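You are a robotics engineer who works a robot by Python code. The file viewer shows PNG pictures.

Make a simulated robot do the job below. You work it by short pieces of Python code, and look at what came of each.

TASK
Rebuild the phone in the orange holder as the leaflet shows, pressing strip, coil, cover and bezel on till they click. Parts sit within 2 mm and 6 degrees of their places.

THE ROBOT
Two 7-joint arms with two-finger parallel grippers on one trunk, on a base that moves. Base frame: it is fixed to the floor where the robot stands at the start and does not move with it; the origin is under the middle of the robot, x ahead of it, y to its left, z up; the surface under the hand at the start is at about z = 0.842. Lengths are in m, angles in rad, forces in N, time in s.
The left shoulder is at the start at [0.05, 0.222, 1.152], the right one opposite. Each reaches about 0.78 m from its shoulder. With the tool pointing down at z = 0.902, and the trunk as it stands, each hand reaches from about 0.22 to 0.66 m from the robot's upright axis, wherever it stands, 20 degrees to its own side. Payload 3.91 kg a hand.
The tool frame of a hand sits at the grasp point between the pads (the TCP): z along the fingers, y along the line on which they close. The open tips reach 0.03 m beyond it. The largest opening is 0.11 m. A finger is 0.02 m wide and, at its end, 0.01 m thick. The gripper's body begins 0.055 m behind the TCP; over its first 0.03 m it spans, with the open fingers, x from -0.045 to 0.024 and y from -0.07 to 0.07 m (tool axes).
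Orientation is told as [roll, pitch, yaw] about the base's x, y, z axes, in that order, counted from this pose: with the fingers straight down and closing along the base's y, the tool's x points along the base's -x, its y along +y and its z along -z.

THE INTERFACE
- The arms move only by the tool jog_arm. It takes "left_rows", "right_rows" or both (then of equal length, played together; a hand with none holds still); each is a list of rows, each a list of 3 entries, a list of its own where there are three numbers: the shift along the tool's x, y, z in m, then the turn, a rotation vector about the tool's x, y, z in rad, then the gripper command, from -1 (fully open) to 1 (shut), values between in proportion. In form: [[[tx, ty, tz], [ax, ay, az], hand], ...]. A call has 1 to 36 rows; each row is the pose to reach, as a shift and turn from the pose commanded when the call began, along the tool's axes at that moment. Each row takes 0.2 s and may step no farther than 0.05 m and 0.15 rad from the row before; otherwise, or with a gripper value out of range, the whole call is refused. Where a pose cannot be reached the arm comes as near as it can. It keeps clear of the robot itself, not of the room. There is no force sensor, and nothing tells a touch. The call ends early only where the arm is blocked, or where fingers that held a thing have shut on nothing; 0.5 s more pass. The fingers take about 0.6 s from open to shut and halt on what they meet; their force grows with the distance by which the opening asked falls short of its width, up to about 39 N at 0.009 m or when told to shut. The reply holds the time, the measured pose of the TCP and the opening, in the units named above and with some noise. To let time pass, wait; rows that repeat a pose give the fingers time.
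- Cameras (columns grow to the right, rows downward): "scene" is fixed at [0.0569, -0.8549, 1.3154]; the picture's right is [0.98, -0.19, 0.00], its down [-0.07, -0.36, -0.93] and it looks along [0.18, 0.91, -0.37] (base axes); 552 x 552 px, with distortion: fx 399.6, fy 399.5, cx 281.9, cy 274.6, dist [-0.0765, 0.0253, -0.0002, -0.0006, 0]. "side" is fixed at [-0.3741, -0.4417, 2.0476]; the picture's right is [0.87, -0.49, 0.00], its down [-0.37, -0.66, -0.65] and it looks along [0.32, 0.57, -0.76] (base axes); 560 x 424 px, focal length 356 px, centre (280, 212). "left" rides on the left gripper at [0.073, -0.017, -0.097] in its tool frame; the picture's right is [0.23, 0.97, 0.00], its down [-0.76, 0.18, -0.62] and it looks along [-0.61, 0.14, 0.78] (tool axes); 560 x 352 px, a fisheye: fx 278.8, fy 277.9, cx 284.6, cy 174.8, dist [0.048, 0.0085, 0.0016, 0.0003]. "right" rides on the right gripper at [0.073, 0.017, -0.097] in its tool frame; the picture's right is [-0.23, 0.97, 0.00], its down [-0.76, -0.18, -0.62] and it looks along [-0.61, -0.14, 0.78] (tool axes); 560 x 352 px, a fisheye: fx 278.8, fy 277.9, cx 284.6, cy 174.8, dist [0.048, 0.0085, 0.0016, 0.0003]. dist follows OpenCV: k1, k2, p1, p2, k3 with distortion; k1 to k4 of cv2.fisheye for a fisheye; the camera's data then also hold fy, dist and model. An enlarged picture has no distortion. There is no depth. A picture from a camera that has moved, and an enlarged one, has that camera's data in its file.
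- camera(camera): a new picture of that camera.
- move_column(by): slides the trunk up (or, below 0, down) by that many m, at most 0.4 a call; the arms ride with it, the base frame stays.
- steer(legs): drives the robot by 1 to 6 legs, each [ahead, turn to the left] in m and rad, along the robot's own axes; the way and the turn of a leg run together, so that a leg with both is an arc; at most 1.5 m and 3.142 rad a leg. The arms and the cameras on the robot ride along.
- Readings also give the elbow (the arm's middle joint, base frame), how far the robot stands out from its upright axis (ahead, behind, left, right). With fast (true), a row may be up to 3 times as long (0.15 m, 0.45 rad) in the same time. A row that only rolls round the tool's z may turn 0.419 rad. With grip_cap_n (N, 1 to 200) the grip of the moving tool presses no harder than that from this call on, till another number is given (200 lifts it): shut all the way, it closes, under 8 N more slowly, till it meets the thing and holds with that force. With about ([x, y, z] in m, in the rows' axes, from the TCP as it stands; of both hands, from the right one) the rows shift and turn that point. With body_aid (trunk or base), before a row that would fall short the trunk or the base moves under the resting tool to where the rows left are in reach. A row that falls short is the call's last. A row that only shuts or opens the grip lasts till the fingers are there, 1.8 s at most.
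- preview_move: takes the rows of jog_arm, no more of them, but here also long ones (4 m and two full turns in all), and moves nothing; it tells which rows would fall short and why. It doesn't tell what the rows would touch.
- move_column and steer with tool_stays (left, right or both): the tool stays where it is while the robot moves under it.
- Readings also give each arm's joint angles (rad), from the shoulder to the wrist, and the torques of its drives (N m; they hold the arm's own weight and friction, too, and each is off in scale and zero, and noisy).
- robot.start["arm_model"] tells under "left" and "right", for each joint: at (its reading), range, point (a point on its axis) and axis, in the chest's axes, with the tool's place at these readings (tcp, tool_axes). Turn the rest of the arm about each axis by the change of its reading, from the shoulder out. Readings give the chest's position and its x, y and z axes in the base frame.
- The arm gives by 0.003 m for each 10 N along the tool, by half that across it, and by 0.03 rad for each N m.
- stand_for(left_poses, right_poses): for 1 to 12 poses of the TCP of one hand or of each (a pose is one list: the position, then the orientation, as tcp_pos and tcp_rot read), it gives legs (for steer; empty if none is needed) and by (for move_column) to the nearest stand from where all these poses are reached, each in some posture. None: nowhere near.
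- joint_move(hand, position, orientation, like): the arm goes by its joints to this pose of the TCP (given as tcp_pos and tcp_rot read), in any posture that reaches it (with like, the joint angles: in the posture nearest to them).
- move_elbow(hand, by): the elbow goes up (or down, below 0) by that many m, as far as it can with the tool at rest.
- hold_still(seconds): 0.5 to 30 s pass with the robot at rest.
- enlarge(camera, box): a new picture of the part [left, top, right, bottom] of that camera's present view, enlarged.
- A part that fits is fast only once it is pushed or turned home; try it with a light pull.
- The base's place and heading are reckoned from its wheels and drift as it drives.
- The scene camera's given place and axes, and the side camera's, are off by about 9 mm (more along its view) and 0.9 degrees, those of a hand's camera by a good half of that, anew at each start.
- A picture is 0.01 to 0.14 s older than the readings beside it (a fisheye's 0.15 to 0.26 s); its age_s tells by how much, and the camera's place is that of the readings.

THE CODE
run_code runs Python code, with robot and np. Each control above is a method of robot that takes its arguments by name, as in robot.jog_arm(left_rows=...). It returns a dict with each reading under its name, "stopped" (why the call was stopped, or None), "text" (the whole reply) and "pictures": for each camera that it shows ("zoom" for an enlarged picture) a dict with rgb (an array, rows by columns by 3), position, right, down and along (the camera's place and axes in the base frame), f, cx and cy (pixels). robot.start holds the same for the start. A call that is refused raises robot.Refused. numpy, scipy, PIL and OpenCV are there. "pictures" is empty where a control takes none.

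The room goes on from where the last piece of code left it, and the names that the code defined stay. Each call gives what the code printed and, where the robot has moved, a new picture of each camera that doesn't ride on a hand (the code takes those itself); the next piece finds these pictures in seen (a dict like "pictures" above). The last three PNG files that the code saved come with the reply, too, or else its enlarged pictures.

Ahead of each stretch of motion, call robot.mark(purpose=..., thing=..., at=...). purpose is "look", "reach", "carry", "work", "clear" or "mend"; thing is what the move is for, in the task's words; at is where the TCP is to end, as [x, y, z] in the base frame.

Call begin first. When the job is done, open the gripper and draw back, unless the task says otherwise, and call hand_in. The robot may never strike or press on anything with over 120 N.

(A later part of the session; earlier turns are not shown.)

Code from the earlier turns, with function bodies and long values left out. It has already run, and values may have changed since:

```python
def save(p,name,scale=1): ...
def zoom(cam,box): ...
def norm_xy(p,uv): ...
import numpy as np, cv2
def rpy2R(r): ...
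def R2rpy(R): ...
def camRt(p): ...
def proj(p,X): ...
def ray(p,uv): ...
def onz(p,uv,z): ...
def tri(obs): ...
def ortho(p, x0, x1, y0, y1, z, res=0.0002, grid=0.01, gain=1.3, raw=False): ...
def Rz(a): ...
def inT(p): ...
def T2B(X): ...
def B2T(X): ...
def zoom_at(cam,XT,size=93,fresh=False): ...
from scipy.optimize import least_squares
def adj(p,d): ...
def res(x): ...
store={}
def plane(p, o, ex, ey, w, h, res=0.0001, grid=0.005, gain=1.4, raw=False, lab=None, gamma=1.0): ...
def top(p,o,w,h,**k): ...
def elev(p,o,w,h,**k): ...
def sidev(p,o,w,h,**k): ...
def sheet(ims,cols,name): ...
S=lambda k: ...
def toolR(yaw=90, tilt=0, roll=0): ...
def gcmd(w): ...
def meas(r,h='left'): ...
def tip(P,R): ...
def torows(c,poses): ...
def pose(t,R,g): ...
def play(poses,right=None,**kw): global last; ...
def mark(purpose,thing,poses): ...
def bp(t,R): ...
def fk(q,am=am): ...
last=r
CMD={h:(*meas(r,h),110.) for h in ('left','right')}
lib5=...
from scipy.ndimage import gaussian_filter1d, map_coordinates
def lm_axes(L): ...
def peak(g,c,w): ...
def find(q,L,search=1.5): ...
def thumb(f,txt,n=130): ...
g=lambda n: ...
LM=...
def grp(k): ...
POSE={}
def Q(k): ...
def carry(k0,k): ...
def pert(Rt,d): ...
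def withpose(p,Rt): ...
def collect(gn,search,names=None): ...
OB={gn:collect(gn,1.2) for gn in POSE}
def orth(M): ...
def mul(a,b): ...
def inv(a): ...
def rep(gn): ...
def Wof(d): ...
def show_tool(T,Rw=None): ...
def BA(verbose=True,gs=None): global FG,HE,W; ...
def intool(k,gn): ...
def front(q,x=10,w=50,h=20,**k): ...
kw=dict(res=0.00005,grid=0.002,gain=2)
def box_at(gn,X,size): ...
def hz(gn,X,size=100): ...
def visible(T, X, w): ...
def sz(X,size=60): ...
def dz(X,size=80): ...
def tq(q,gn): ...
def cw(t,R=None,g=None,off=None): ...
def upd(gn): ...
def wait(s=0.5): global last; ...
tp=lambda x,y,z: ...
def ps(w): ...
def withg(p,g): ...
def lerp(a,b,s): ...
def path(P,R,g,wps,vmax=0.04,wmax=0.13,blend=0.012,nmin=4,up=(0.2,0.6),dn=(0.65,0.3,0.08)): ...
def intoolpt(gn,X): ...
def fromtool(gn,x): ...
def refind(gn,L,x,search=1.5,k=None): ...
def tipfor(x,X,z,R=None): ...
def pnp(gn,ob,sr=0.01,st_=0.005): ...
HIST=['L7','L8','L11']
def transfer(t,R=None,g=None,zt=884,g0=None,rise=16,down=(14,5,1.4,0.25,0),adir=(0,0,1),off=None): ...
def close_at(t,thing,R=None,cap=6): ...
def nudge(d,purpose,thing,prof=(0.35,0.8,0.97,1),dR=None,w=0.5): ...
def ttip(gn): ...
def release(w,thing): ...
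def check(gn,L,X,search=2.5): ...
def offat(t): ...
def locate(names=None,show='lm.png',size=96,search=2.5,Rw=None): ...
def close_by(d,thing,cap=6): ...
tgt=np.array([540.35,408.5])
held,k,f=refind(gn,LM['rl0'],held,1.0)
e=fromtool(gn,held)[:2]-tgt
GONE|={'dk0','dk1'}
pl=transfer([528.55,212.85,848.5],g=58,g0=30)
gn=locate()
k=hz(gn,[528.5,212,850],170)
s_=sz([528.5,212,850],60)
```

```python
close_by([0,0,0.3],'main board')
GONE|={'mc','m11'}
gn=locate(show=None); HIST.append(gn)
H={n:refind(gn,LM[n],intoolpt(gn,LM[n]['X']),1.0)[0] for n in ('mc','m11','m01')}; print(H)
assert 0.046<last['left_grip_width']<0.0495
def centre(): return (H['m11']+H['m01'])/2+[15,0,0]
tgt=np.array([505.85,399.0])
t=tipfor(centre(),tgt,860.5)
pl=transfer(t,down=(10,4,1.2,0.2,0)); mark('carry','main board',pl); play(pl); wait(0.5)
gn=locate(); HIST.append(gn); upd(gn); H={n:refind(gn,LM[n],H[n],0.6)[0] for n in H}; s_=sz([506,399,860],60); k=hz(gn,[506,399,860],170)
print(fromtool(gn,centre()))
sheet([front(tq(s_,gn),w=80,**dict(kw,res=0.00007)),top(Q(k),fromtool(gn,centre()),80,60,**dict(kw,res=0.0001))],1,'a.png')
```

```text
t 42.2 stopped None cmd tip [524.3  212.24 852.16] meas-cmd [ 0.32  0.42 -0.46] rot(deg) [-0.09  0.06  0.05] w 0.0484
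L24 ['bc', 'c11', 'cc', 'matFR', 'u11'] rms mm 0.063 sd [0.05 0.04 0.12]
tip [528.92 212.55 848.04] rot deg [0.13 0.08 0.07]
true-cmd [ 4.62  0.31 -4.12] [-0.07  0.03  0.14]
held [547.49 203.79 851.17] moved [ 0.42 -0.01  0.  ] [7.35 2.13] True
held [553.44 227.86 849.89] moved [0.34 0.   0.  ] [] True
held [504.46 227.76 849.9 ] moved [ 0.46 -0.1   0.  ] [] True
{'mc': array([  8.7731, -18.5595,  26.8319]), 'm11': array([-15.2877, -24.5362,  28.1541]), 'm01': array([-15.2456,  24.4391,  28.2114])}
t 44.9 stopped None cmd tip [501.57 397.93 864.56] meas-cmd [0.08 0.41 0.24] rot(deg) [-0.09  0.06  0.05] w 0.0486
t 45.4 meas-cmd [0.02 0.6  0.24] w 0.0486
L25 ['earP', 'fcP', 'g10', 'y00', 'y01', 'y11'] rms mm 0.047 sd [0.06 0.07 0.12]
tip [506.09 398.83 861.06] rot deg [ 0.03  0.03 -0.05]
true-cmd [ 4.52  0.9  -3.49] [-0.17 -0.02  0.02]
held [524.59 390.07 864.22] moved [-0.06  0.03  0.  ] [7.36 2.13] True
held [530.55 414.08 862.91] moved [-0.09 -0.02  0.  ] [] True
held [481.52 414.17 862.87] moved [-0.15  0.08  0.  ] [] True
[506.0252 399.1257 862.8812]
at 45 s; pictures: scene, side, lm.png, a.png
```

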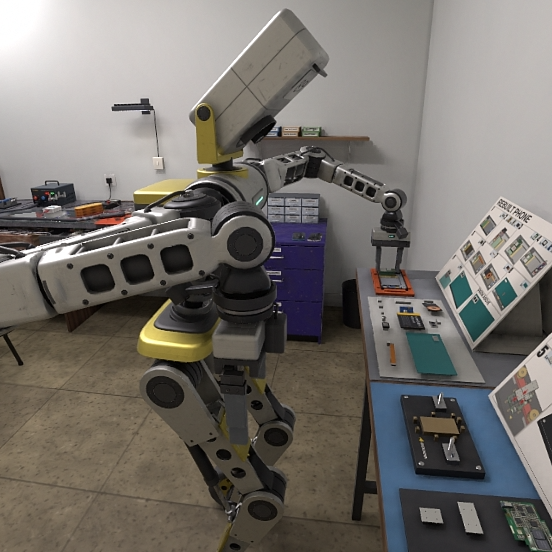

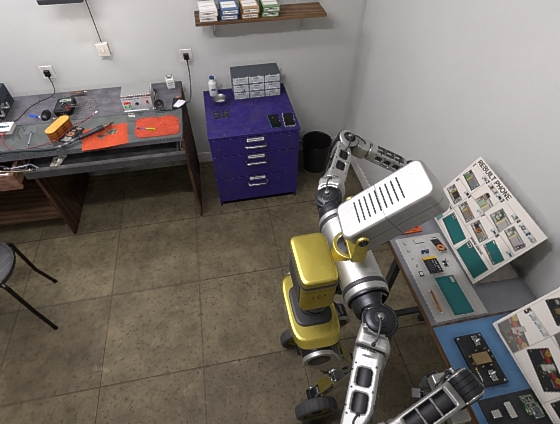

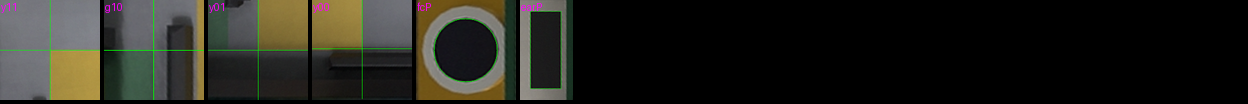

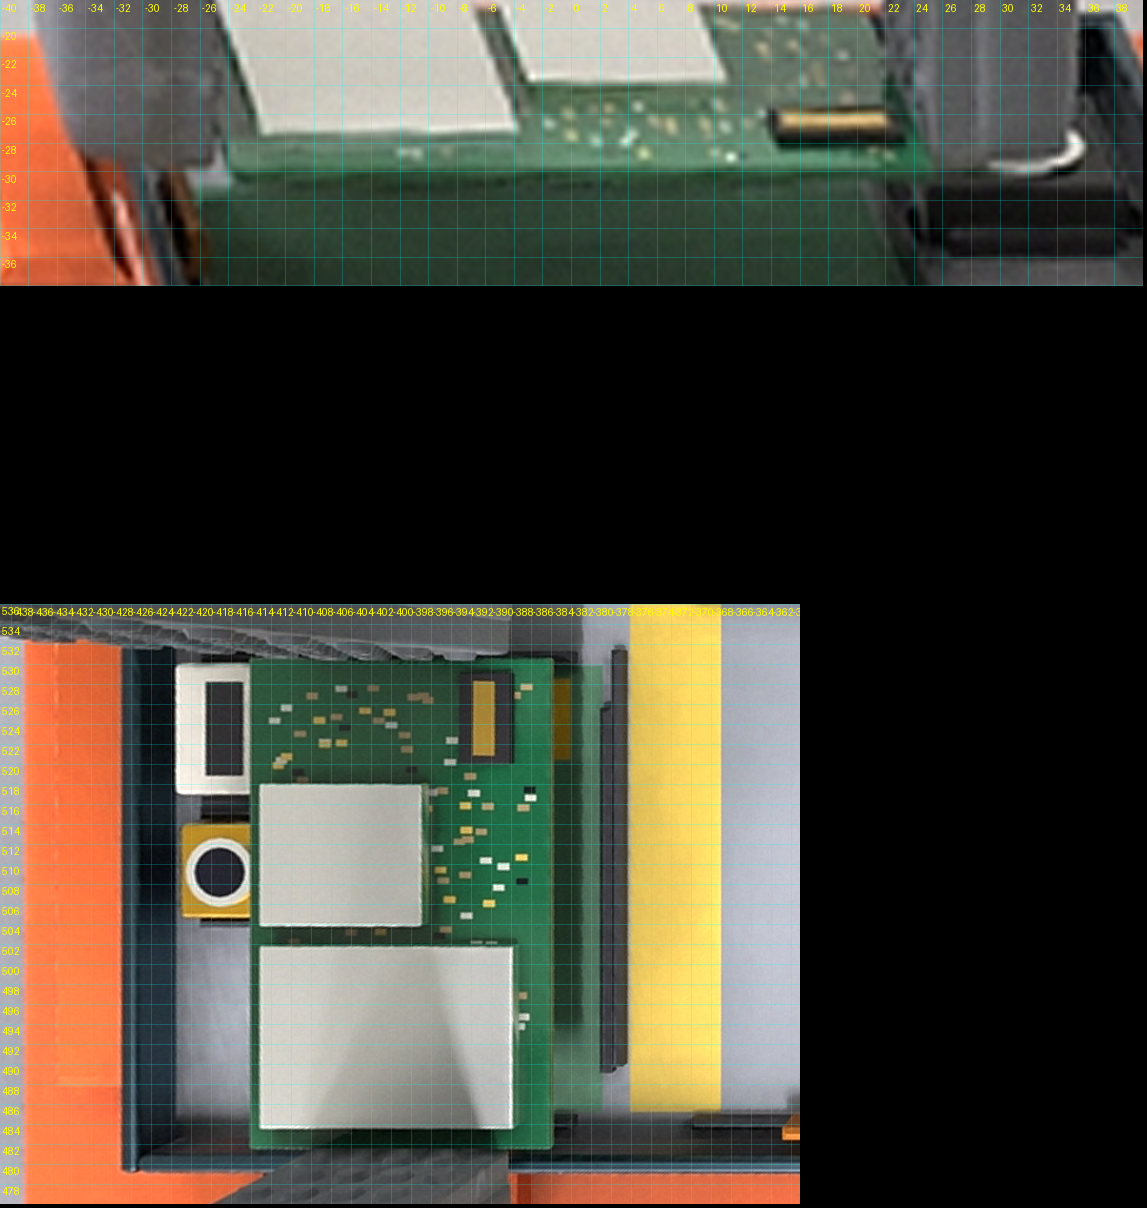

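```python
tgt=np.array([505.9,398.92])
nudge(np.r_[tgt-fromtool(gn,centre())[:2],856.5-ttip(gn)[2]],'carry','main board')
gn=locate(show=None); HIST.append(gn); H={n:refind(gn,LM[n],H[n],0.6)[0] for n in H}; e=fromtool(gn,centre())[:2]-tgt; print('err',e)
def after_mb():
    global gn,k,s_,Xmc
    release(54,'main board'); gn=locate(names=['fcP','earP','y00','y01','y11','rl1P'],show=None); k,s_,Xmc=check(gn,LM['mc'],[524.43,389.95,852.5]); k=hz(gn,[506,399,852],170); s_=sz([506,399,855],60)
    sheet([elev(s_,[506,384,855],80,24,**dict(kw,res=0.00007)),top(Q(k),[506,399,851.3],80,60,res=0.00008)],1,'a.png')
if np.abs(e).max()<0.33: after_mb()
```

```text
t 46.5 stopped None cmd tip [501.45 397.73 859.99] meas-cmd [-0.39  0.84  1.31] rot(deg) [-0.09  0.06  0.05] w 0.0486
t 47.0 meas-cmd [-0.17  0.8   1.31] w 0.0486
L26 ['earP', 'fcP', 'g10', 'y00', 'y01', 'y11'] rms mm 0.035 sd [0.05 0.06 0.1 ]
tip [505.7  398.85 855.97] rot deg [ 0.04  0.04 -0.06]
true-cmd [ 4.25  1.13 -4.02] [-0.16 -0.01  0.01]
held [524.19 390.09 859.12] moved [-0.  0.  0.] [7.36 2.13] True
held [530.14 414.2  857.81] moved [-0.02  0.1   0.  ] [] True
held [481.13 414.19 857.78] moved [ 0.01 -0.01  0.  ] [] True
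err [-0.2787  0.2736]
t 47.5 stopped None cmd tip [501.45 397.73 859.99] meas-cmd [-0.17  0.8   1.31] rot(deg) [-0.09  0.06  0.05] w 0.0543
L27 ['earP', 'fcP', 'y00', 'y01', 'y11'] rms mm 0.048 sd [0.05 0.08 0.13]
tip [505.84 398.83 856.06] rot deg [ 0.03  0.05 -0.12]
true-cmd [ 4.39  1.1  -3.93] [-0.17  0.   -0.05]
hand d [-0.1   0.12  0.  ] [7.36 2.13] True scene d [-0.17  0.33  0.  ] True tri-X [-0.16  0.09  0.08]
at 48 s; pictures: scene, side, a.png
```

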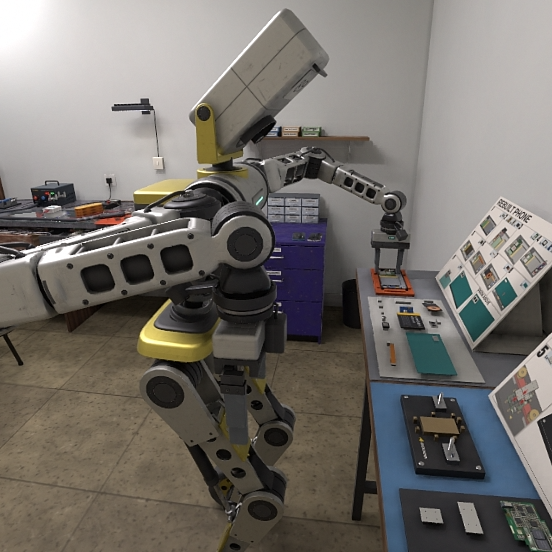

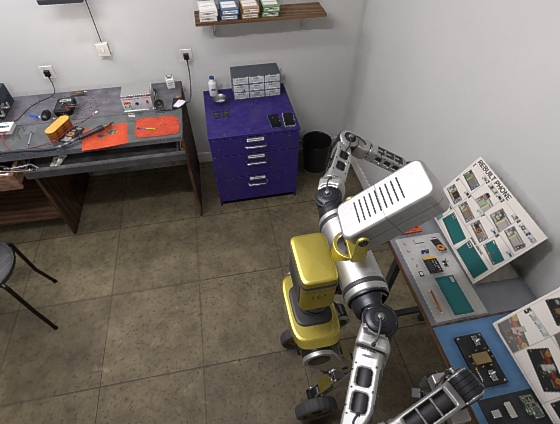

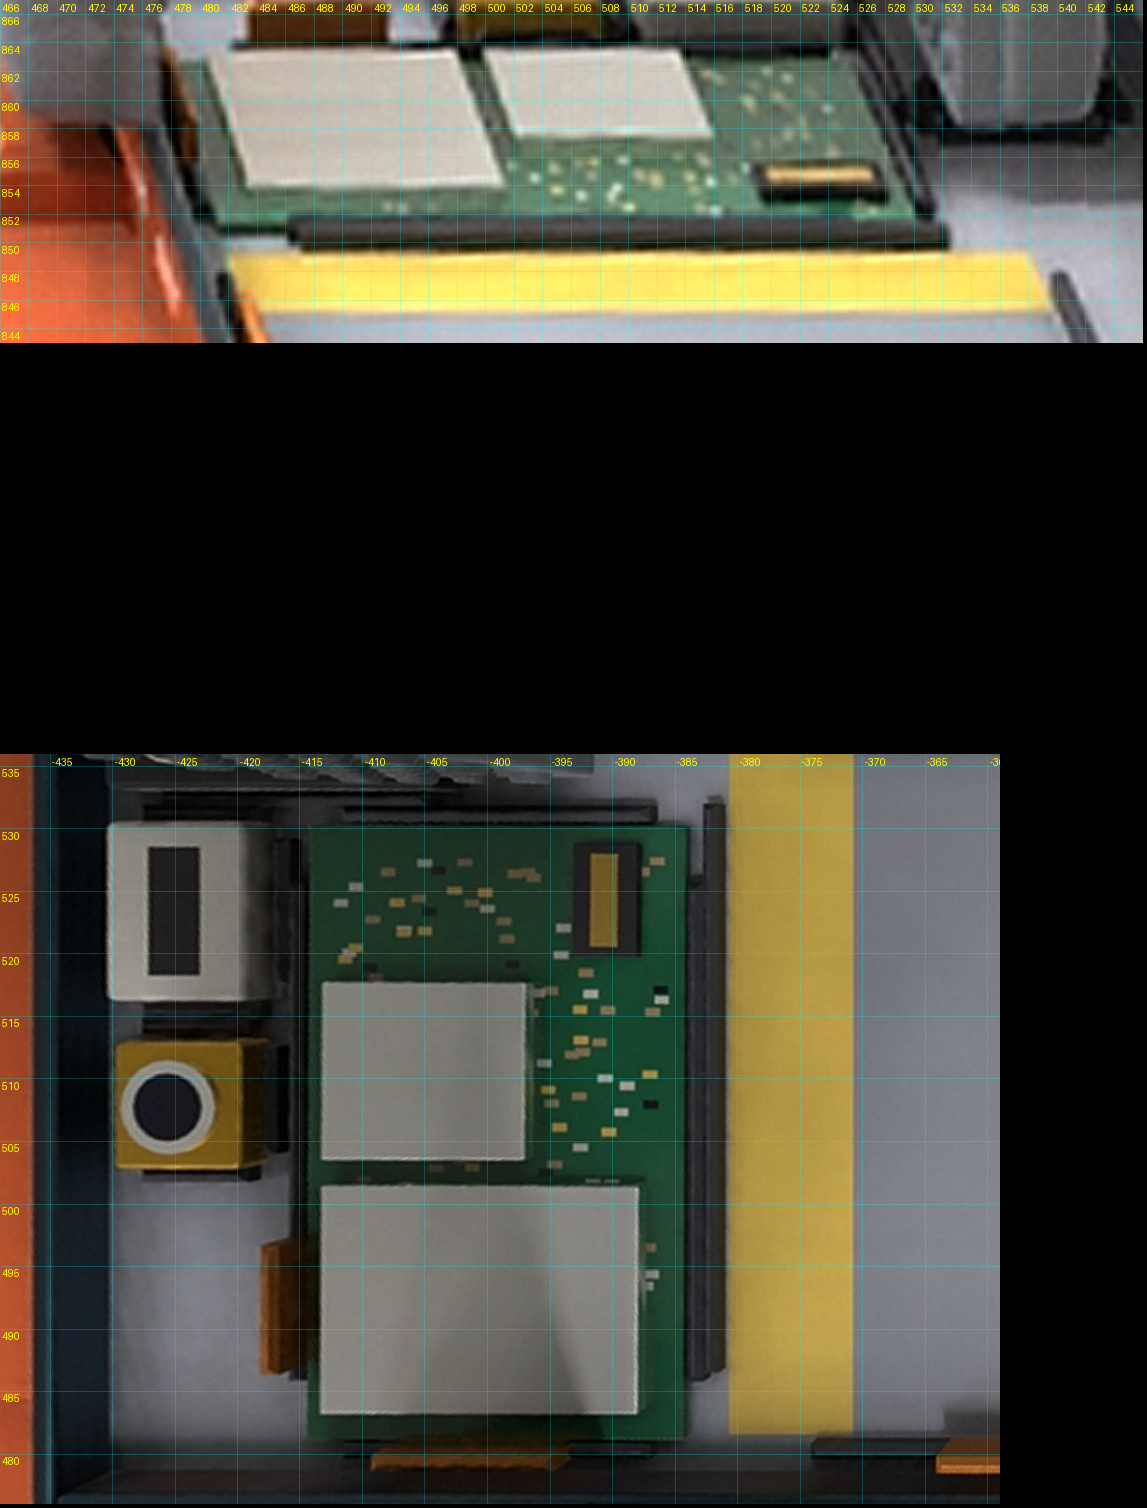

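```python
LM['mcP']=dict(LM['mc'],s=(7.36,2.13),X=np.array([524.3,390.04,852.55])); GONE|={'ypg','g10','g11'}
def addlm(n,L,gn,search=1.5):
    L['X']=np.array(L['X'],float); kk=hz(gn,L['X'],110); f=find(Q(kk),L,search); L['X']=L['X']+f['d']
    if L['k']=='rect': L['s']=tuple(f['sz'])
    LM[n]=L; print(n,np.round(L['X'],2),f['sz'],f['ok'],f['st']); return thumb(f,n)
addlm('sh1',dict(k='rect',s=(14,16),X=[510.7,404.2,852.5]),gn); addlm('sh0',dict(k='rect',s=(18,25),X=[492.7,399.7,852.5]),gn)
pl=transfer([466.57,60.63,851.9],g=24); print(robot.preview_move(left_rows=torows(CMD['left'],pl))['text'])
mark('reach','loudspeaker',pl); play(pl); wait(0.5)
gn=locate(); HIST.append(gn); upd(gn); k=hz(gn,[466.5,60,852],110); s_=sz([466.6,60,852],50)
sheet([front(tq(s_,gn),**kw),top(Q(k),[466.5,60.6,853.6],50,24,**kw)],1,'a.png'); print(last['left_joint angles'])
```

```text
sh1 [510.76 404.39 852.5 ] [14.14 16.11] True 18.8
sh0 [492.64 399.98 852.5 ] [18.15 25.16] True 17.4
every row is in reach
t 51.0 stopped None cmd tip [462.39  60.11 855.43] meas-cmd [ 0.46 -0.59  1.67] rot(deg) [0.09 0.18 0.16] w 0.0236
t 51.5 meas-cmd [ 0.53 -0.46  1.67] w 0.0236
L28 ['spk', 'v01', 'v11', 'z0', 'z1'] rms mm 0.044 sd [0.05 0.09 0.13]
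tip [466.65  60.51 851.98] rot deg [ 0.31  0.19 -0.02]
true-cmd [ 4.26  0.41 -3.45] [0.11 0.14 0.05]
[1.733, 0.335, -2.016, 1.78, 1.653, -1.166, 2.955]
at 52 s; pictures: scene, side, lm.png, a.png
```

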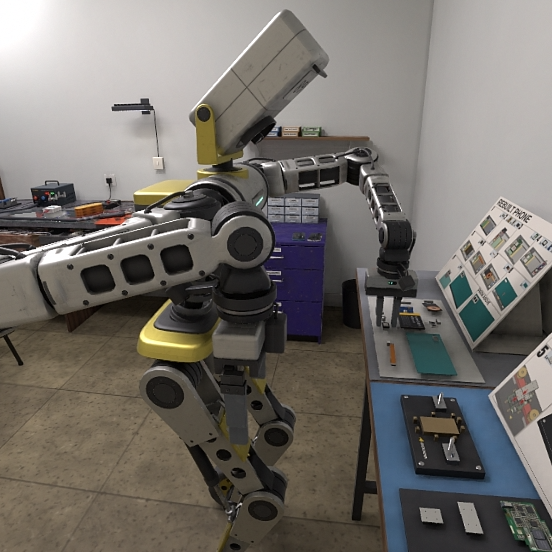

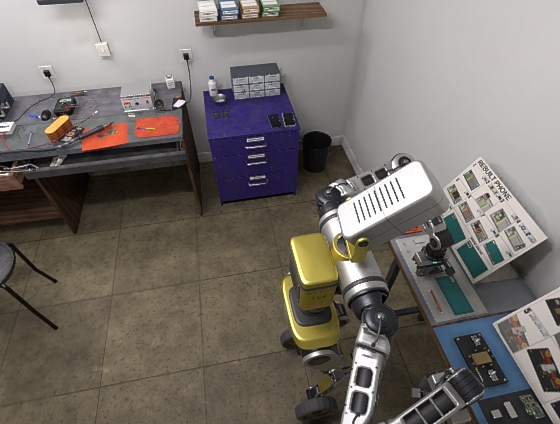

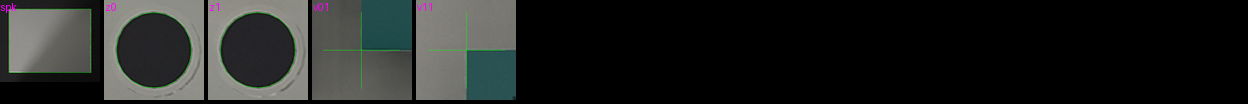

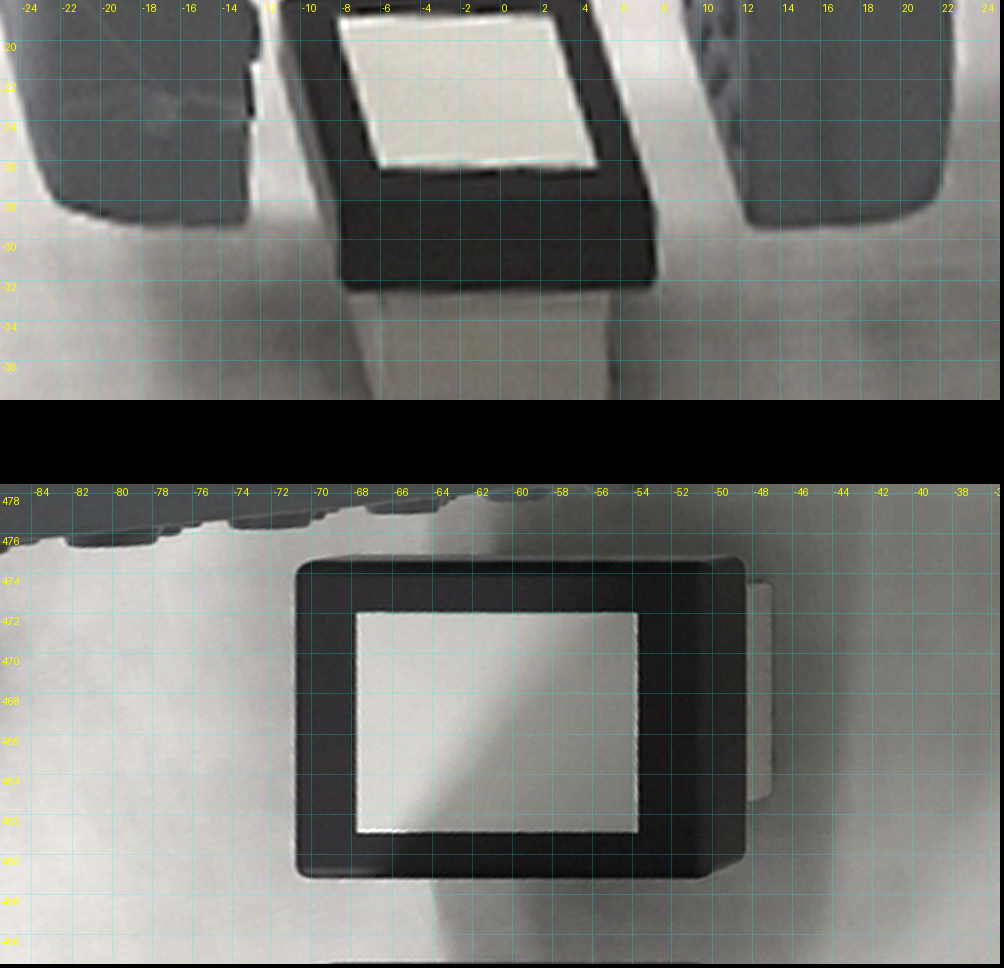

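```python
KEEP={}
for n,X in dict(win=[570,18,850],bez=[584,90,845],b00=[505,55,853],b10=[550,55,853]).items(): KEEP[n]=hz(gn,X,110)
close_by([0,0,0],'loudspeaker')
GONE|={'spk'}
gn=locate(show=None)
held,k,f=refind(gn,LM['spk'],intoolpt(gn,LM['spk']['X']),1.0); print(held)
assert 0.013<last['left_grip_width']<0.0165
tgt=np.array([489.4,292.4])
t=tipfor(held,tgt,861)
pl=transfer(t,down=(10,4,1.2,0.2,0)); mark('carry','loudspeaker',pl); play(pl); wait(0.5)
gn=locate(); HIST.append(gn); upd(gn); held,k,f=refind(gn,LM['spk'],held,1.0); s_=sz([489,292,860],50); k2=hz(gn,[520,295,850.5],170)
sheet([front(tq(s_,gn),**kw),top(Q(k),fromtool(gn,held),50,24,**kw)],1,'a.png')
top(Q(k2),[522,295,850.5],50,66,res=0.00006,grid=0.002,gain=1.6).save('b.png')
```

```text
t 52.5 stopped None cmd tip [462.39  60.11 855.43] meas-cmd [ 0.5  -0.36  1.77] rot(deg) [0.09 0.18 0.16] w 0.0156
L29 ['b01', 'v01', 'v11', 'z0', 'z1'] rms mm 0.054 sd [0.06 0.09 0.11]
tip [466.62  60.49 852.19] rot deg [0.32 0.2  0.02]
true-cmd [ 4.23  0.38 -3.25] [0.12 0.15 0.09]
held [466.71  60.66 853.8 ] moved [0.14 0.04 0.  ] [10.97 14.12] True
[-0.1885 -0.0778 28.3854]
t 55.4 stopped None cmd tip [485.01 291.54 864.61] meas-cmd [ 0.87  1.53 -0.21] rot(deg) [0.09 0.18 0.16] w 0.0156
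t 55.9 meas-cmd [ 0.94  1.34 -0.01] w 0.0156
L30 ['wpb', 'ypb'] rms mm 0.049 sd [0.08 0.39 0.74]
tip [489.24 292.52 861.94] rot deg [ 0.24  0.26 -0.06]
true-cmd [ 4.23  0.98 -2.67] [0.04 0.21 0.01]
held [489.23 292.71 863.55] moved [-0.1   0.01  0.  ] [10.98 14.11] True
at 56 s; pictures: scene, side, lm.png, a.png, b.png
```

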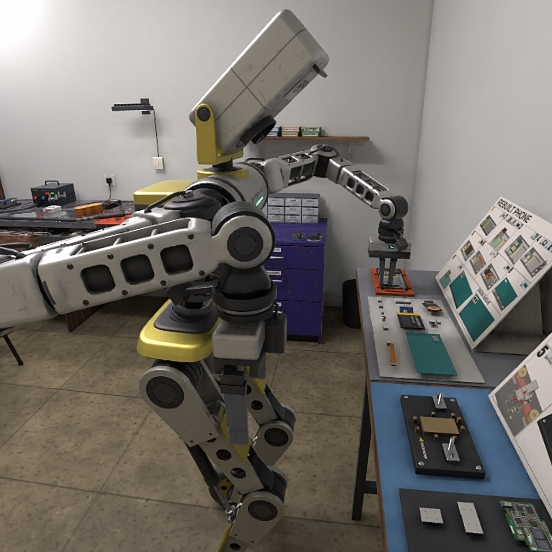

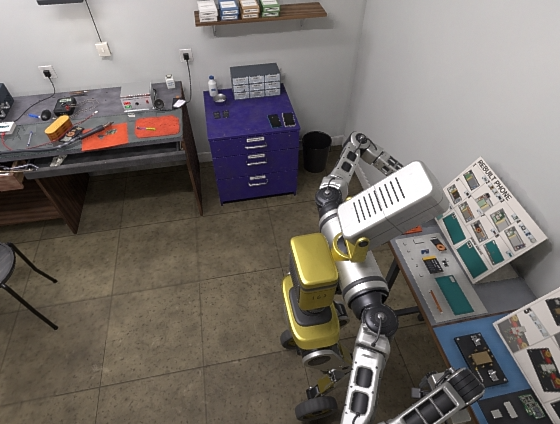

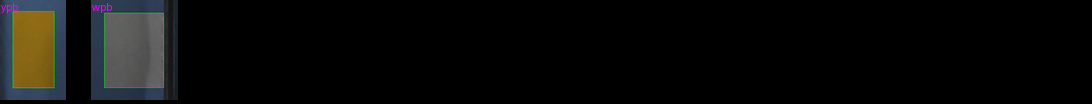

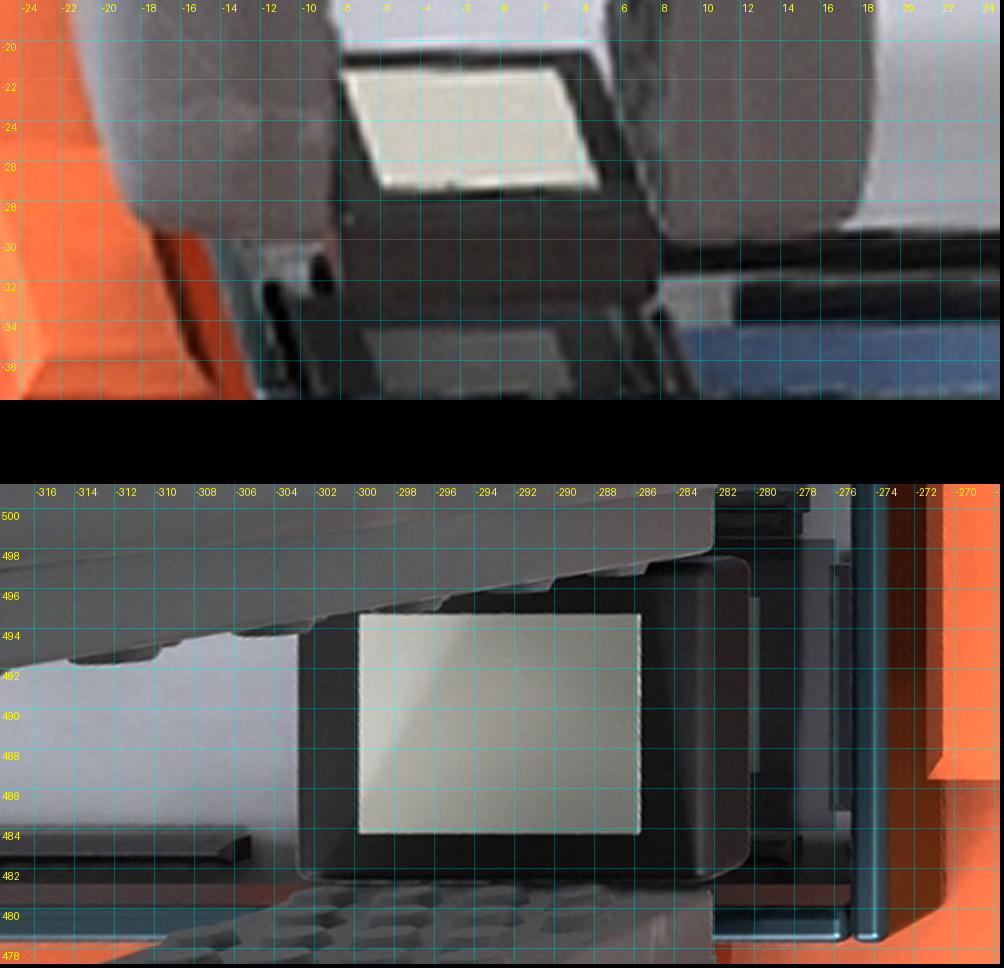

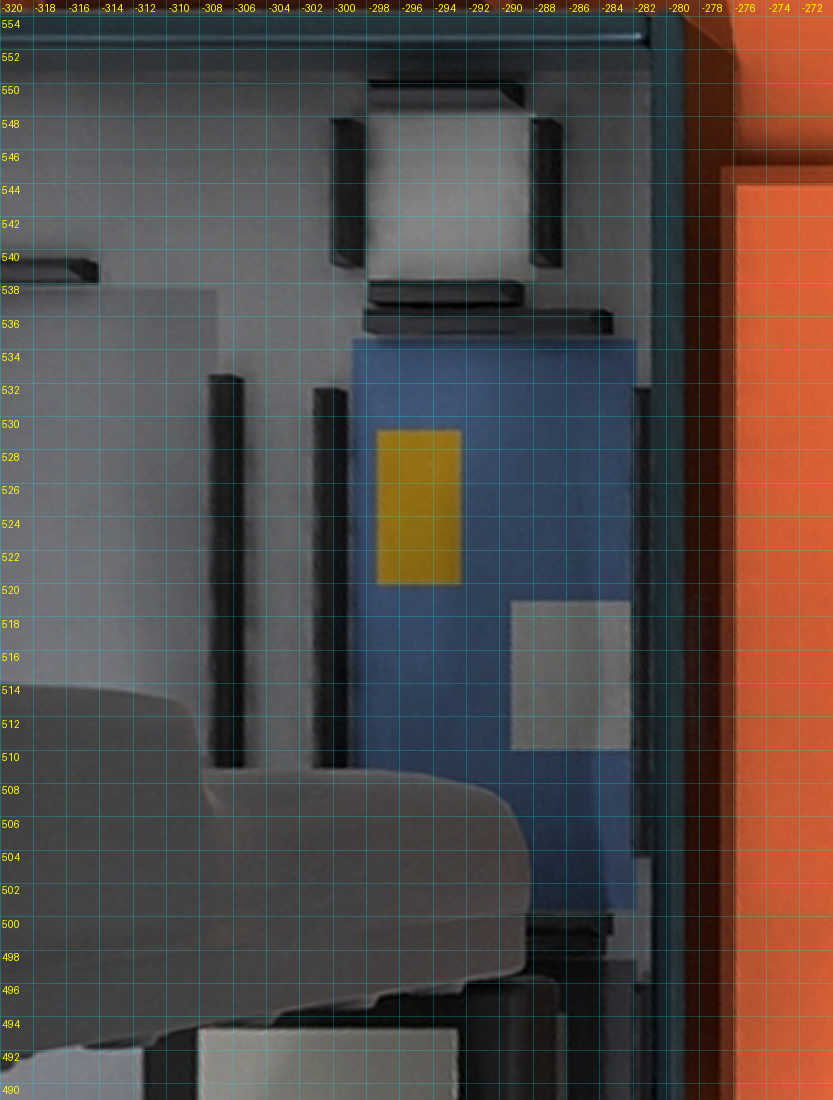

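```python
new=dict(bl11=([534.4,298.9],(-1,-1),2),bl10=([534.4,281.9],(-1,1),2),bl00=([500.4,281.9],(1,1),2),bt10=([537.4,306.9],(-1,1),4),w11=([518.95,289.4],(-1,-1),4),w01=([509.95,289.4],(1,-1),4),ys10=([537.37,371],(-1,1),3.5))
for n,(x,s__,l) in new.items(): LM[n]=dict(k='cor',s=s__,X=np.array(x+[850.5]),len=l)
LM['matFL']=dict(k='cor',s=(1,-1),X=np.array([436.8,239.6,841.4]),w=3)
for kk in ('L_bot','L1_ph'):
    for n in list(new)+['gps','ypb']:
        f=find(Q(kk),LM[n],0.6)
        if f: print(kk,n,np.round(f['d'],2),f['st'])
GONE|={'wpb','matFL'}
def scene_tip(gn,s_=None):
    s_=s_ or sz(ttip(gn),50 if last['left_grip_width']<0.04 else 64); w=last['left_grip_width']*500; q=tq(s_,gn); out=[]
    for sg in (1,-1):
        I=plane(q,[.01,sg*(w+3.2)/1000,.0298],[0,-1,0],[0,0,-1],.004,.004,res=0.00005,raw=True).astype(float)
        G=np.linalg.norm(gaussian_filter1d(gaussian_filter1d(I,3,axis=1),2,axis=0,order=1),axis=2)
        pk=np.array([peak(G[:,j],39.5,20) for j in range(4,80,6)]); out.append((round(float((np.median(pk[:,0])-39.5)*-0.05),2),round(float(np.median(pk[:,1])),1)))
    print('scene says tip higher by',out); return s_
gn=locate(); scene_tip(gn); held,k,f=refind(gn,LM['spk'],held,1.0); HIST[-1]=gn
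for o in OB[gn]: print(o[1],np.round(o[2]['d'],2))
```

```text
L_bot bl11 [ 0.56 -0.02  0.  ] 4.0
L_bot bl10 [ 0.49 -0.04  0.  ] 2.8
L_bot bl00 [ 0.55 -0.06  0.  ] 2.9
L_bot bt10 [0.12 0.02 0.  ] 1.7
L_bot w11 [-0.05 -0.03  0.  ] 7.5
L_bot w01 [ 0.04 -0.04  0.  ] 7.8
L_bot ys10 [ 0.28 -0.03  0.  ] 4.7
L_bot gps [-0.02 -0.04  0.  ] 9.2
L_bot ypb [-0.02 -0.03  0.  ] 6.3
L1_ph bl11 [0.56 0.01 0.  ] 4.2
L1_ph bl10 [0.54 0.01 0.  ] 3.2
L1_ph bl00 [ 0.4 -0.   0. ] 3.4
L1_ph bt10 [0.17 0.08 0.  ] 2.3
L1_ph w11 [-0.01  0.01  0.  ] 9.5
L1_ph w01 [0.07 0.01 0.  ] 9.7
L1_ph ys10 [0.36 0.03 0.  ] 5.5
L1_ph gps [0.   0.01 0.  ] 11.5
L1_ph ypb [0.02 0.02 0.  ] 8.1
L31 ['bl00', 'bl10', 'bl11', 'bt10', 'w11', 'ypb', 'ys10'] rms mm 0.238 sd [0.06 0.12 0.2 ]
tip [489.25 292.95 860.02] rot deg [0.28 0.29 1.12]
true-cmd [ 4.23  1.41 -4.59] [0.08 0.24 1.19]
scene says tip higher by [(-0.43, 4.1), (-0.2, 8.2)]
held [489.26 293.11 861.63] moved [ 0.03 -0.04  0.  ] [10.98 14.1 ] True
ypb [-0.22 -0.04  0.  ]
bl11 [0.04 0.08 0.  ]
bl10 [ 0.03 -0.51  0.  ]
bt10 [-0.51  0.03  0.  ]
w11 [-0.05 -0.13  0.  ]
bl00 [ 0.12 -0.33  0.  ]
ys10 [ 0.07 -0.51  0.  ]
at 56 s; pictures: lm.png
```

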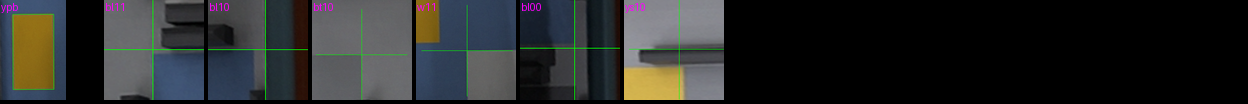

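```python
lib5=lib5.replace("I=im.astype(float); ny,nx","I=im.astype(float); I=(I@np.array(L['ch'],float))[...,None] if 'ch' in L else I; ny,nx"); exec(lib5)
for n in ('bl11','bl10','bl00','ys10','y00','y01','y11','w11','w01'): LM[n]['ch']=(1.5,0,-1.5)
for kk in ('L_bot','L1_ph'):
    for n in list(new):
        f=find(Q(kk),LM[n],0.6)
        if f: print(kk,n,np.round(f['d'],2),f['st'])
GONE|={'bt10'}
gn=locate(); scene_tip(gn); held,k,f=refind(gn,LM['spk'],held,1.0); HIST[-1]=gn
for o in OB[gn]: print(o[1],np.round(o[2]['d'],2))
```

```text
L_bot bl11 [ 0.03 -0.02  0.  ] 2.8
L_bot bl10 [ 0.14 -0.03  0.  ] 2.6
L_bot bl00 [ 0.51 -0.06  0.  ] 2.1
L_bot bt10 [0.12 0.02 0.  ] 1.7
L_bot w11 [-0.06 -0.04  0.  ] 3.5
L_bot w01 [ 0.04 -0.05  0.  ] 3.6
L_bot ys10 [-0.01 -0.03  0.  ] 4.8
L1_ph bl11 [0.12 0.01 0.  ] 3.6
L1_ph bl10 [0.19 0.02 0.  ] 3.3
L1_ph bl00 [0.26 0.01 0.  ] 3.3
L1_ph bt10 [0.17 0.08 0.  ] 2.3
L1_ph w11 [-0.02  0.01  0.  ] 4.5
L1_ph w01 [0.06 0.02 0.  ] 4.6
L1_ph ys10 [0.07 0.04 0.  ] 6.5
L32 ['bl00', 'bl10', 'bl11', 'w11', 'ypb', 'ys10'] rms mm 0.063 sd [0.06 0.07 0.17]
tip [489.18 292.86 861.43] rot deg [ 0.26  0.28 -0.04]
true-cmd [ 4.16  1.32 -3.17] [0.06 0.23 0.03]
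scene says tip higher by [(-0.04, 3.0), (-0.12, 3.6)]
held [489.16 293.05 863.05] moved [-0.03  0.04  0.  ] [10.99 14.12] True
ypb [-0.1   0.02  0.  ]
bl11 [0.03 0.02 0.  ]
bl10 [ 0.04 -0.01  0.  ]
w11 [-0.16  0.    0.  ]
bl00 [ 0.02 -0.03  0.  ]
ys10 [ 0.02 -0.03  0.  ]
at 56 s; pictures: lm.png
```

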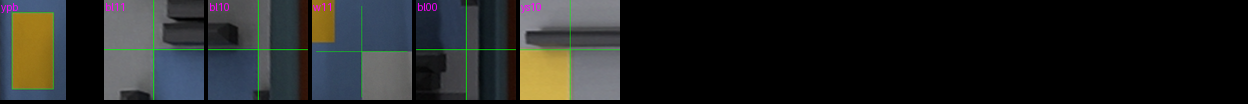

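```python
for n in ('bl11','bl10','bl00'): LM[n]['X'][0]+=0.12
LM['ys10']['X'][0]+=0.03
tgt=np.array([489.47,292.37])
def settle_place(L,thing,z,tgt,tol=0.33):
    global gn,held
    nudge(np.r_[tgt-fromtool(gn,held)[:2],z-ttip(gn)[2]],'carry',thing)
    gn=locate(show=None); HIST.append(gn); scene_tip(gn); held,k,f=refind(gn,L,held,0.8); e=fromtool(gn,held)[:2]-tgt; print('err',e)
    return np.abs(e).max()<tol
gn=locate(show=None); held,k,f=refind(gn,LM['spk'],held,1.0)
def after_spk():
    global gn,k,s_,Xs
    release(21,'loudspeaker'); GONE.add('gps'); gn=locate(show=None); k,s_,Xs=check(gn,LM['spk'],[*tgt,855.1])
    sheet([elev(s_,[492,282,857],50,20,**kw),top(Q(k),[489.4,292,854.9],50,30,**kw)],1,'a.png')
GONE.add('gps')
if settle_place(LM['spk'],'loudspeaker',856.5,tgt): after_spk()
```

```text
L33 ['bl00', 'bl10', 'bl11', 'w11', 'ypb', 'ys10'] rms mm 0.027 sd [0.06 0.07 0.17]
tip [489.27 292.84 861.44] rot deg [ 0.26  0.28 -0.01]
true-cmd [ 4.26  1.3  -3.17] [0.06 0.23 0.07]
held [489.29 293.   863.05] moved [ 0.03 -0.04  0.  ] [10.97 14.09] True
t 56.9 stopped None cmd tip [485.19 290.91 859.67] meas-cmd [0.97 0.98 1.03] rot(deg) [0.09 0.18 0.16] w 0.0156
t 57.4 meas-cmd [1.07 1.01 0.83] w 0.0156
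L34 ['bl00', 'bl10', 'bl11', 'w11', 'ypb'] rms mm 0.016 sd [0.05 0.12 0.21]
tip [489.5  292.19 856.22] rot deg [ 0.29  0.29 -0.03]
true-cmd [ 4.31  1.28 -3.45] [0.09 0.24 0.04]
scene says tip higher by [(0.0, 4.8), (0.6, 1.3)]
held [489.49 292.38 857.83] moved [-0.03  0.04  0.  ] [10.99 14.12] True
err [0.0211 0.013 ]
t 58.0 stopped None cmd tip [485.19 290.91 859.67] meas-cmd [0.97 0.98 0.83] rot(deg) [0.09 0.18 0.16] w 0.0213
L35 ['bl00', 'bl10', 'bl11', 'w11', 'ypb'] rms mm 0.02 sd [0.05 0.12 0.21]
tip [489.49 292.15 856.29] rot deg [ 0.29  0.3  -0.04]
true-cmd [ 4.29  1.24 -3.38] [0.09 0.25 0.03]
hand d [ 0.02 -0.03  0.  ] [11.   14.09] True scene d [0.02 0.26 0.  ] True tri-X [ 0.01 -0.09  0.14]
at 58 s; pictures: scene, side, a.png
```

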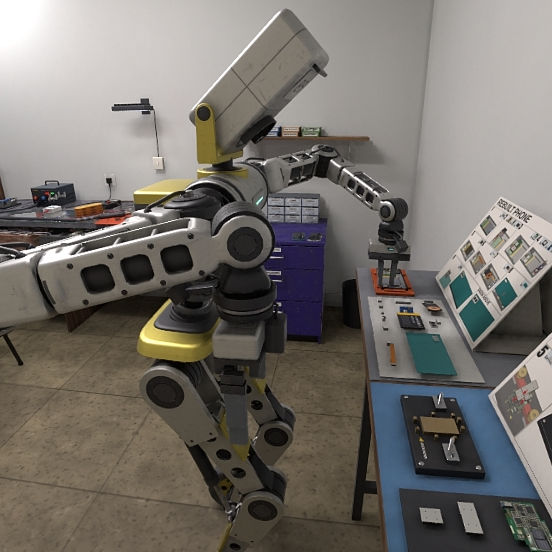

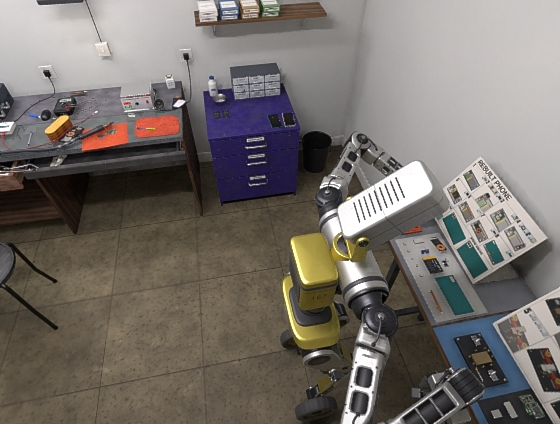

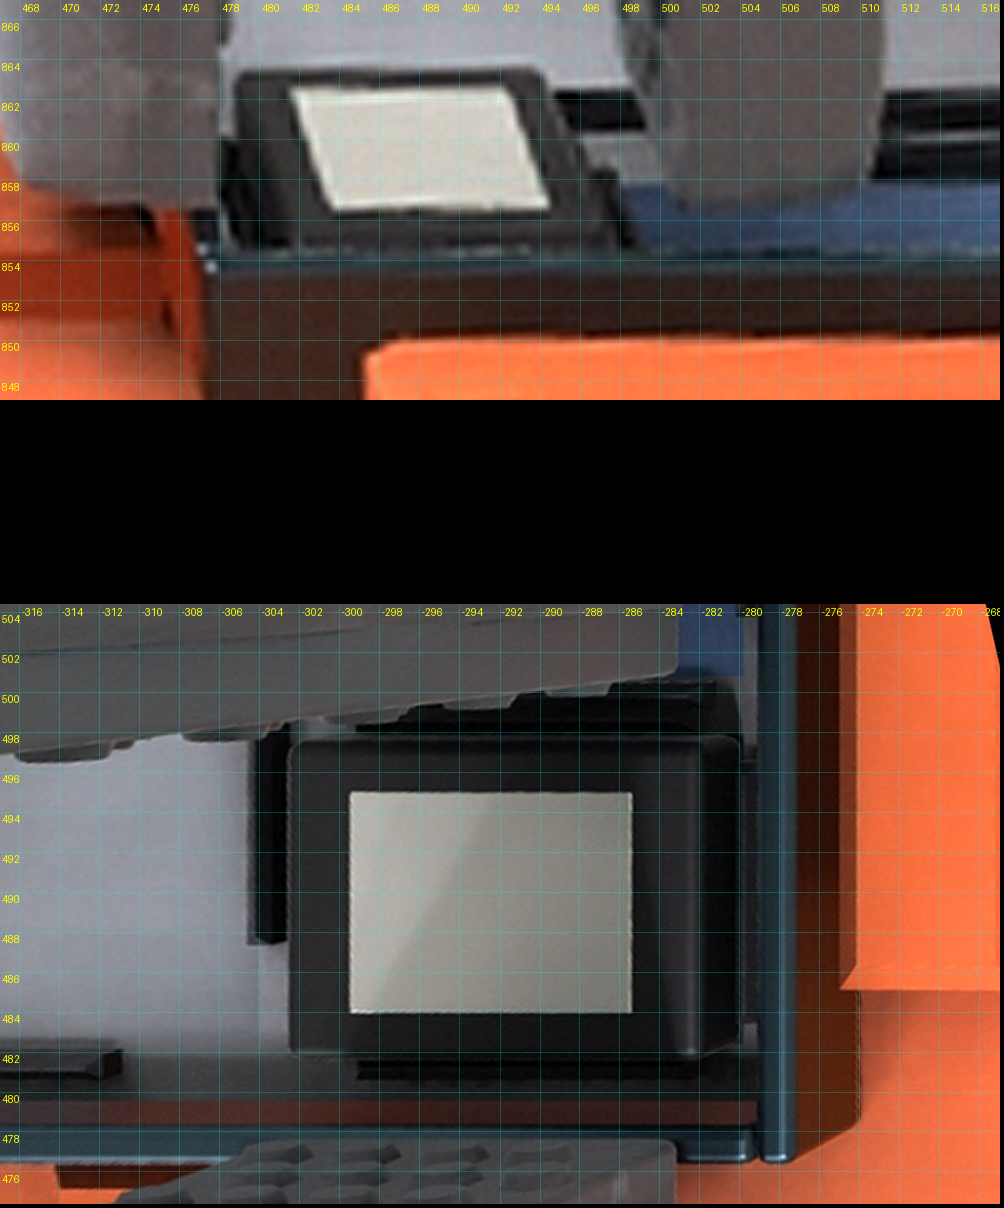

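```python
LM['spkP']=dict(LM['spk'],s=(11,14.1),X=np.array([489.49,292.3,855.2]))
def multi(L,keys,search=1.2,it=2,ims=None):
    L=dict(L,X=np.array(L['X'],float))
    for i in range(it):
        ob=[(kk,find(Q(kk),L,search if i==0 else 0.5)) for kk in keys]; ob=[(kk,f) for kk,f in ob if f and f['ok']]
        def r_(x): return np.concatenate([(proj(Q(kk),x/1000)-f['uv'])/max(0.3,0.00005*store[kk]['f']/np.linalg.norm(x/1000-POSE[grp(kk)][1])) for kk,f in ob])
        s=least_squares(r_,L['X'],loss='soft_l1'); L['X']=s.x
    if ims is not None: ims+=[thumb(f,kk,100) for kk,f in ob]
    return L['X'],len(ob),np.round(np.sqrt(np.mean(s.fun**2)),2)
keys=[kk for kk in store if grp(kk) in ('L2','L7','L13','L23','R','L1','R1')]+['S_a','S_b','D1_a']
ims=[];BC={}
for n,s__,X in (('11',(-1,-1),[546.5,161.37,854.29]),('01',(1,-1),[512.5,161.3,854.29]),('10',(-1,1),[546.5,148.2,843.6]),('00',(1,1),[512.5,148.2,843.6])):
    BC[n]=multi(dict(k='cor',s=s__,X=X,rot=(39,0,0),len=4,ch=(1.5,0,-1.5)),keys,ims=ims); print(n,BC[n])
sheet(ims,14,'a.png')
kk=[kk for kk in store if grp(kk)=='L23' and find(Q(kk),LM['bc'])][0]
sheet([top(Q(kk),[529,160,849.15],36,46,res=0.00007,grid=0.002),top(Q('L1_mb'),[529,160,849.15],36,46,res=0.00007,grid=0.002),sidev(Q('L1_mb'),[512.5,157,849],36,30,res=0.00007,grid=0.002)],3,'b.png')
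```

```text
11 (array([546.5   , 161.3973, 854.2764]), 15, np.float64(1.04))
01 (array([512.279 , 161.4507, 854.1204]), 12, np.float64(0.75))
10 (array([546.4903, 148.7178, 842.854 ]), 19, np.float64(0.58))
00 (array([512.298 , 148.7466, 842.723 ]), 13, np.float64(1.03))
at 58 s; pictures: a.png, b.png
```

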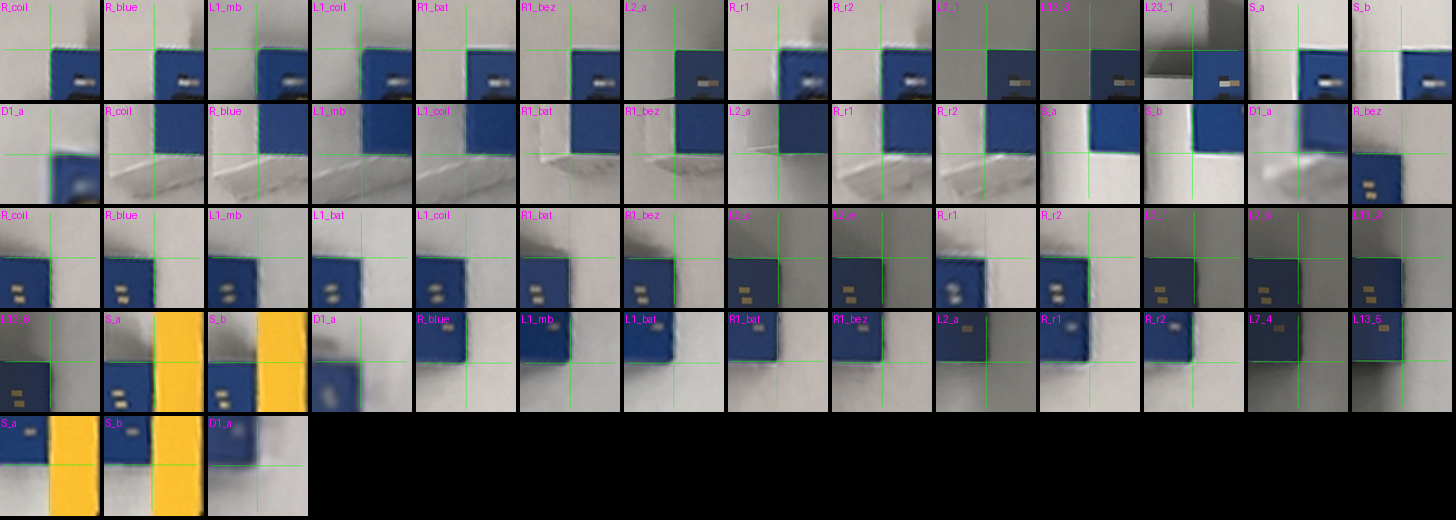

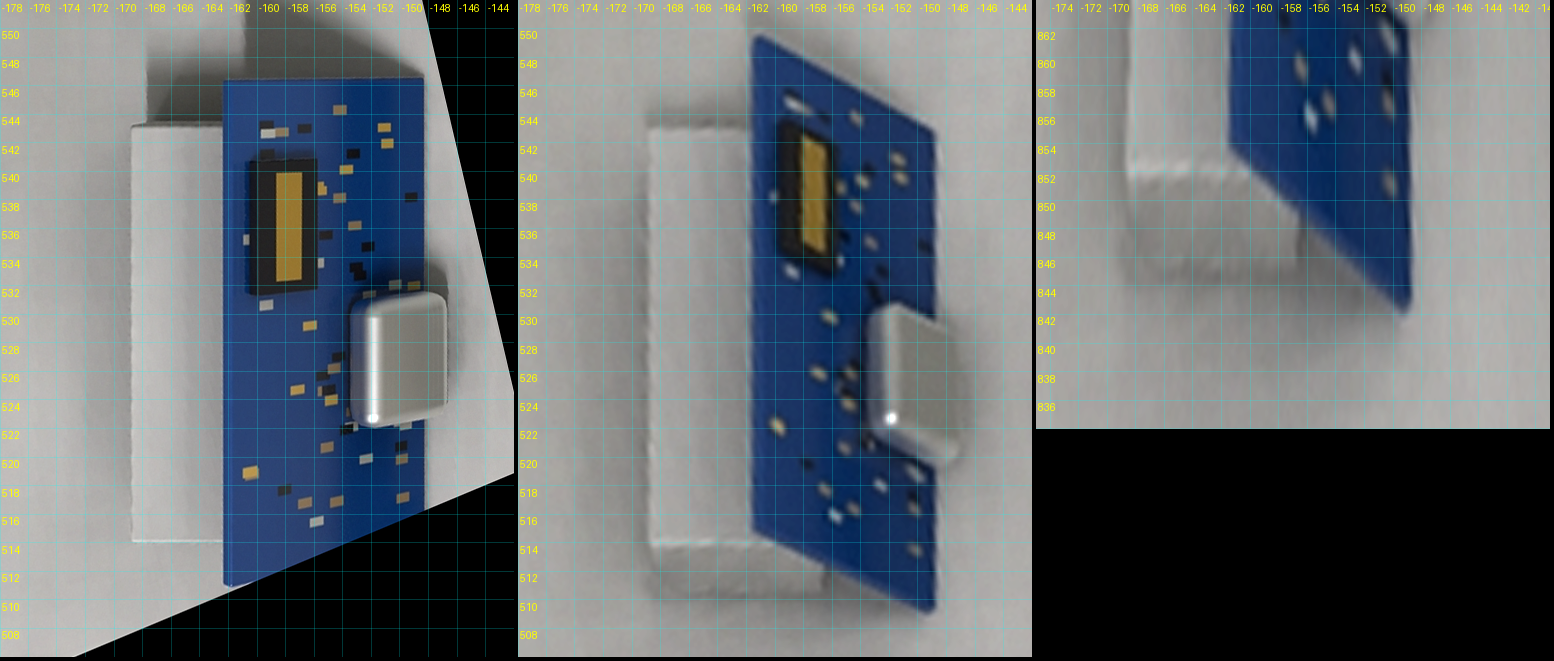

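```python
Rb=toolR(tilt=42); nb=-Rb[:,2]; sb=np.array([0,np.cos(np.radians(42)),np.sin(np.radians(42))])
cb=np.mean([BC[n][0] for n in BC],0); tb=cb+5*sb-1.7*nb; print(cb,tb)
LM['bc']['rot']=LM['u11']['rot']=(42,0,0)
c=CMD['left']; t0=tip(*c[:2]); off=offat(tb); e=cw(tb+5*nb,Rb,44,off)
wps=[(t0+[0,0,15],None,None),(t0+[6,-22,32],cw(tb,toolR(tilt=4),0,off)[1],44),(e[0]+nb*22+[0,12,14],cw(tb,toolR(tilt=40),0,off)[1],44),(e[0]+nb*12,e[1],44)]
pl=path(*c,wps,up=(0.1,0.35,0.7),dn=(0.8,0.55,0.35),blend=0.008)+[pose(e[0]+nb*h,e[1],44) for h in (4.5,1.3,0.25,0)]
for p_ in pl: print(np.round(tip(*p_[:2]),1),p_[2])
pv=robot.preview_move(left_rows=torows(c,pl))['text']; print(pv)
if 'every row' in pv:
    mark('reach','blue board',pl); play(pl); wait(0.5); print(last['left_joint angles'])
    gn=locate(Rw=Rb); s_=scene_tip(gn); k=hz(gn,cb,150); save(s_,'b.png',2)
    print('board centre in tool',intoolpt(gn,cb),'target err',ttip(gn)-tb-5*nb)
    plane(Q(k),cb/1000,-sb,[1,0,0],.05,.06,res=0.00008,lab=(0,0)).save('a.png')
```

```text
[529.3918 155.0781 848.4935] [529.3918 159.9314 850.5758]
[485.2 290.9 863.4] 21.0
[485.9 288.3 875.3] 44.0
[491.1 269.3 890.3] 44.0
[497.8 246.3 891. ] 44.0
[504.4 223.7 890.4] 44.0
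[511.  201.2 889.7] 44.0
[517.6 178.6 889.1] 44.0
[522.9 160.5 888.6] 44.0
[524.9 151.2 879.8] 44.0
[524.9 148.1 866.9] 44.0
[524.9 153.1 861.4] 44
[524.9 155.2 859. ] 44
[524.9 155.9 858.2] 44
[524.9 156.1 858. ] 44
every row is in reach
t 60.9 stopped None cmd tip [524.95 156.09 858.02] meas-cmd [-1.2  -0.27  1.9 ] rot(deg) [-0.14 -0.01  0.09] w 0.0445
t 61.4 meas-cmd [-1.26 -0.4   2.1 ] w 0.0445
[1.684, 0.021, -2.211, 1.312, 1.611, -1.682, 2.793]
L36 ['b01', 'b11', 'bc', 'c11', 'cc', 'earP', 'matFR', 'spkP', 'u11', 'y00', 'y01', 'y11', 'ys10', 'z1'] rms mm 0.083 sd [0.03 0.07 0.03]
tip [529.58 156.33 855.49] rot deg [0.11 0.04 0.16]
true-cmd [ 4.63  0.23 -2.53] [-0.09 -0.01  0.23]
scene says tip higher by [(0.78, 4.9), (0.75, 6.7)]
board centre in tool [ 5.6187  0.1828 34.3567] target err [ 0.1845 -0.2603  1.2016]
at 61 s; pictures: scene, side, lm.png, b.png, a.png
```

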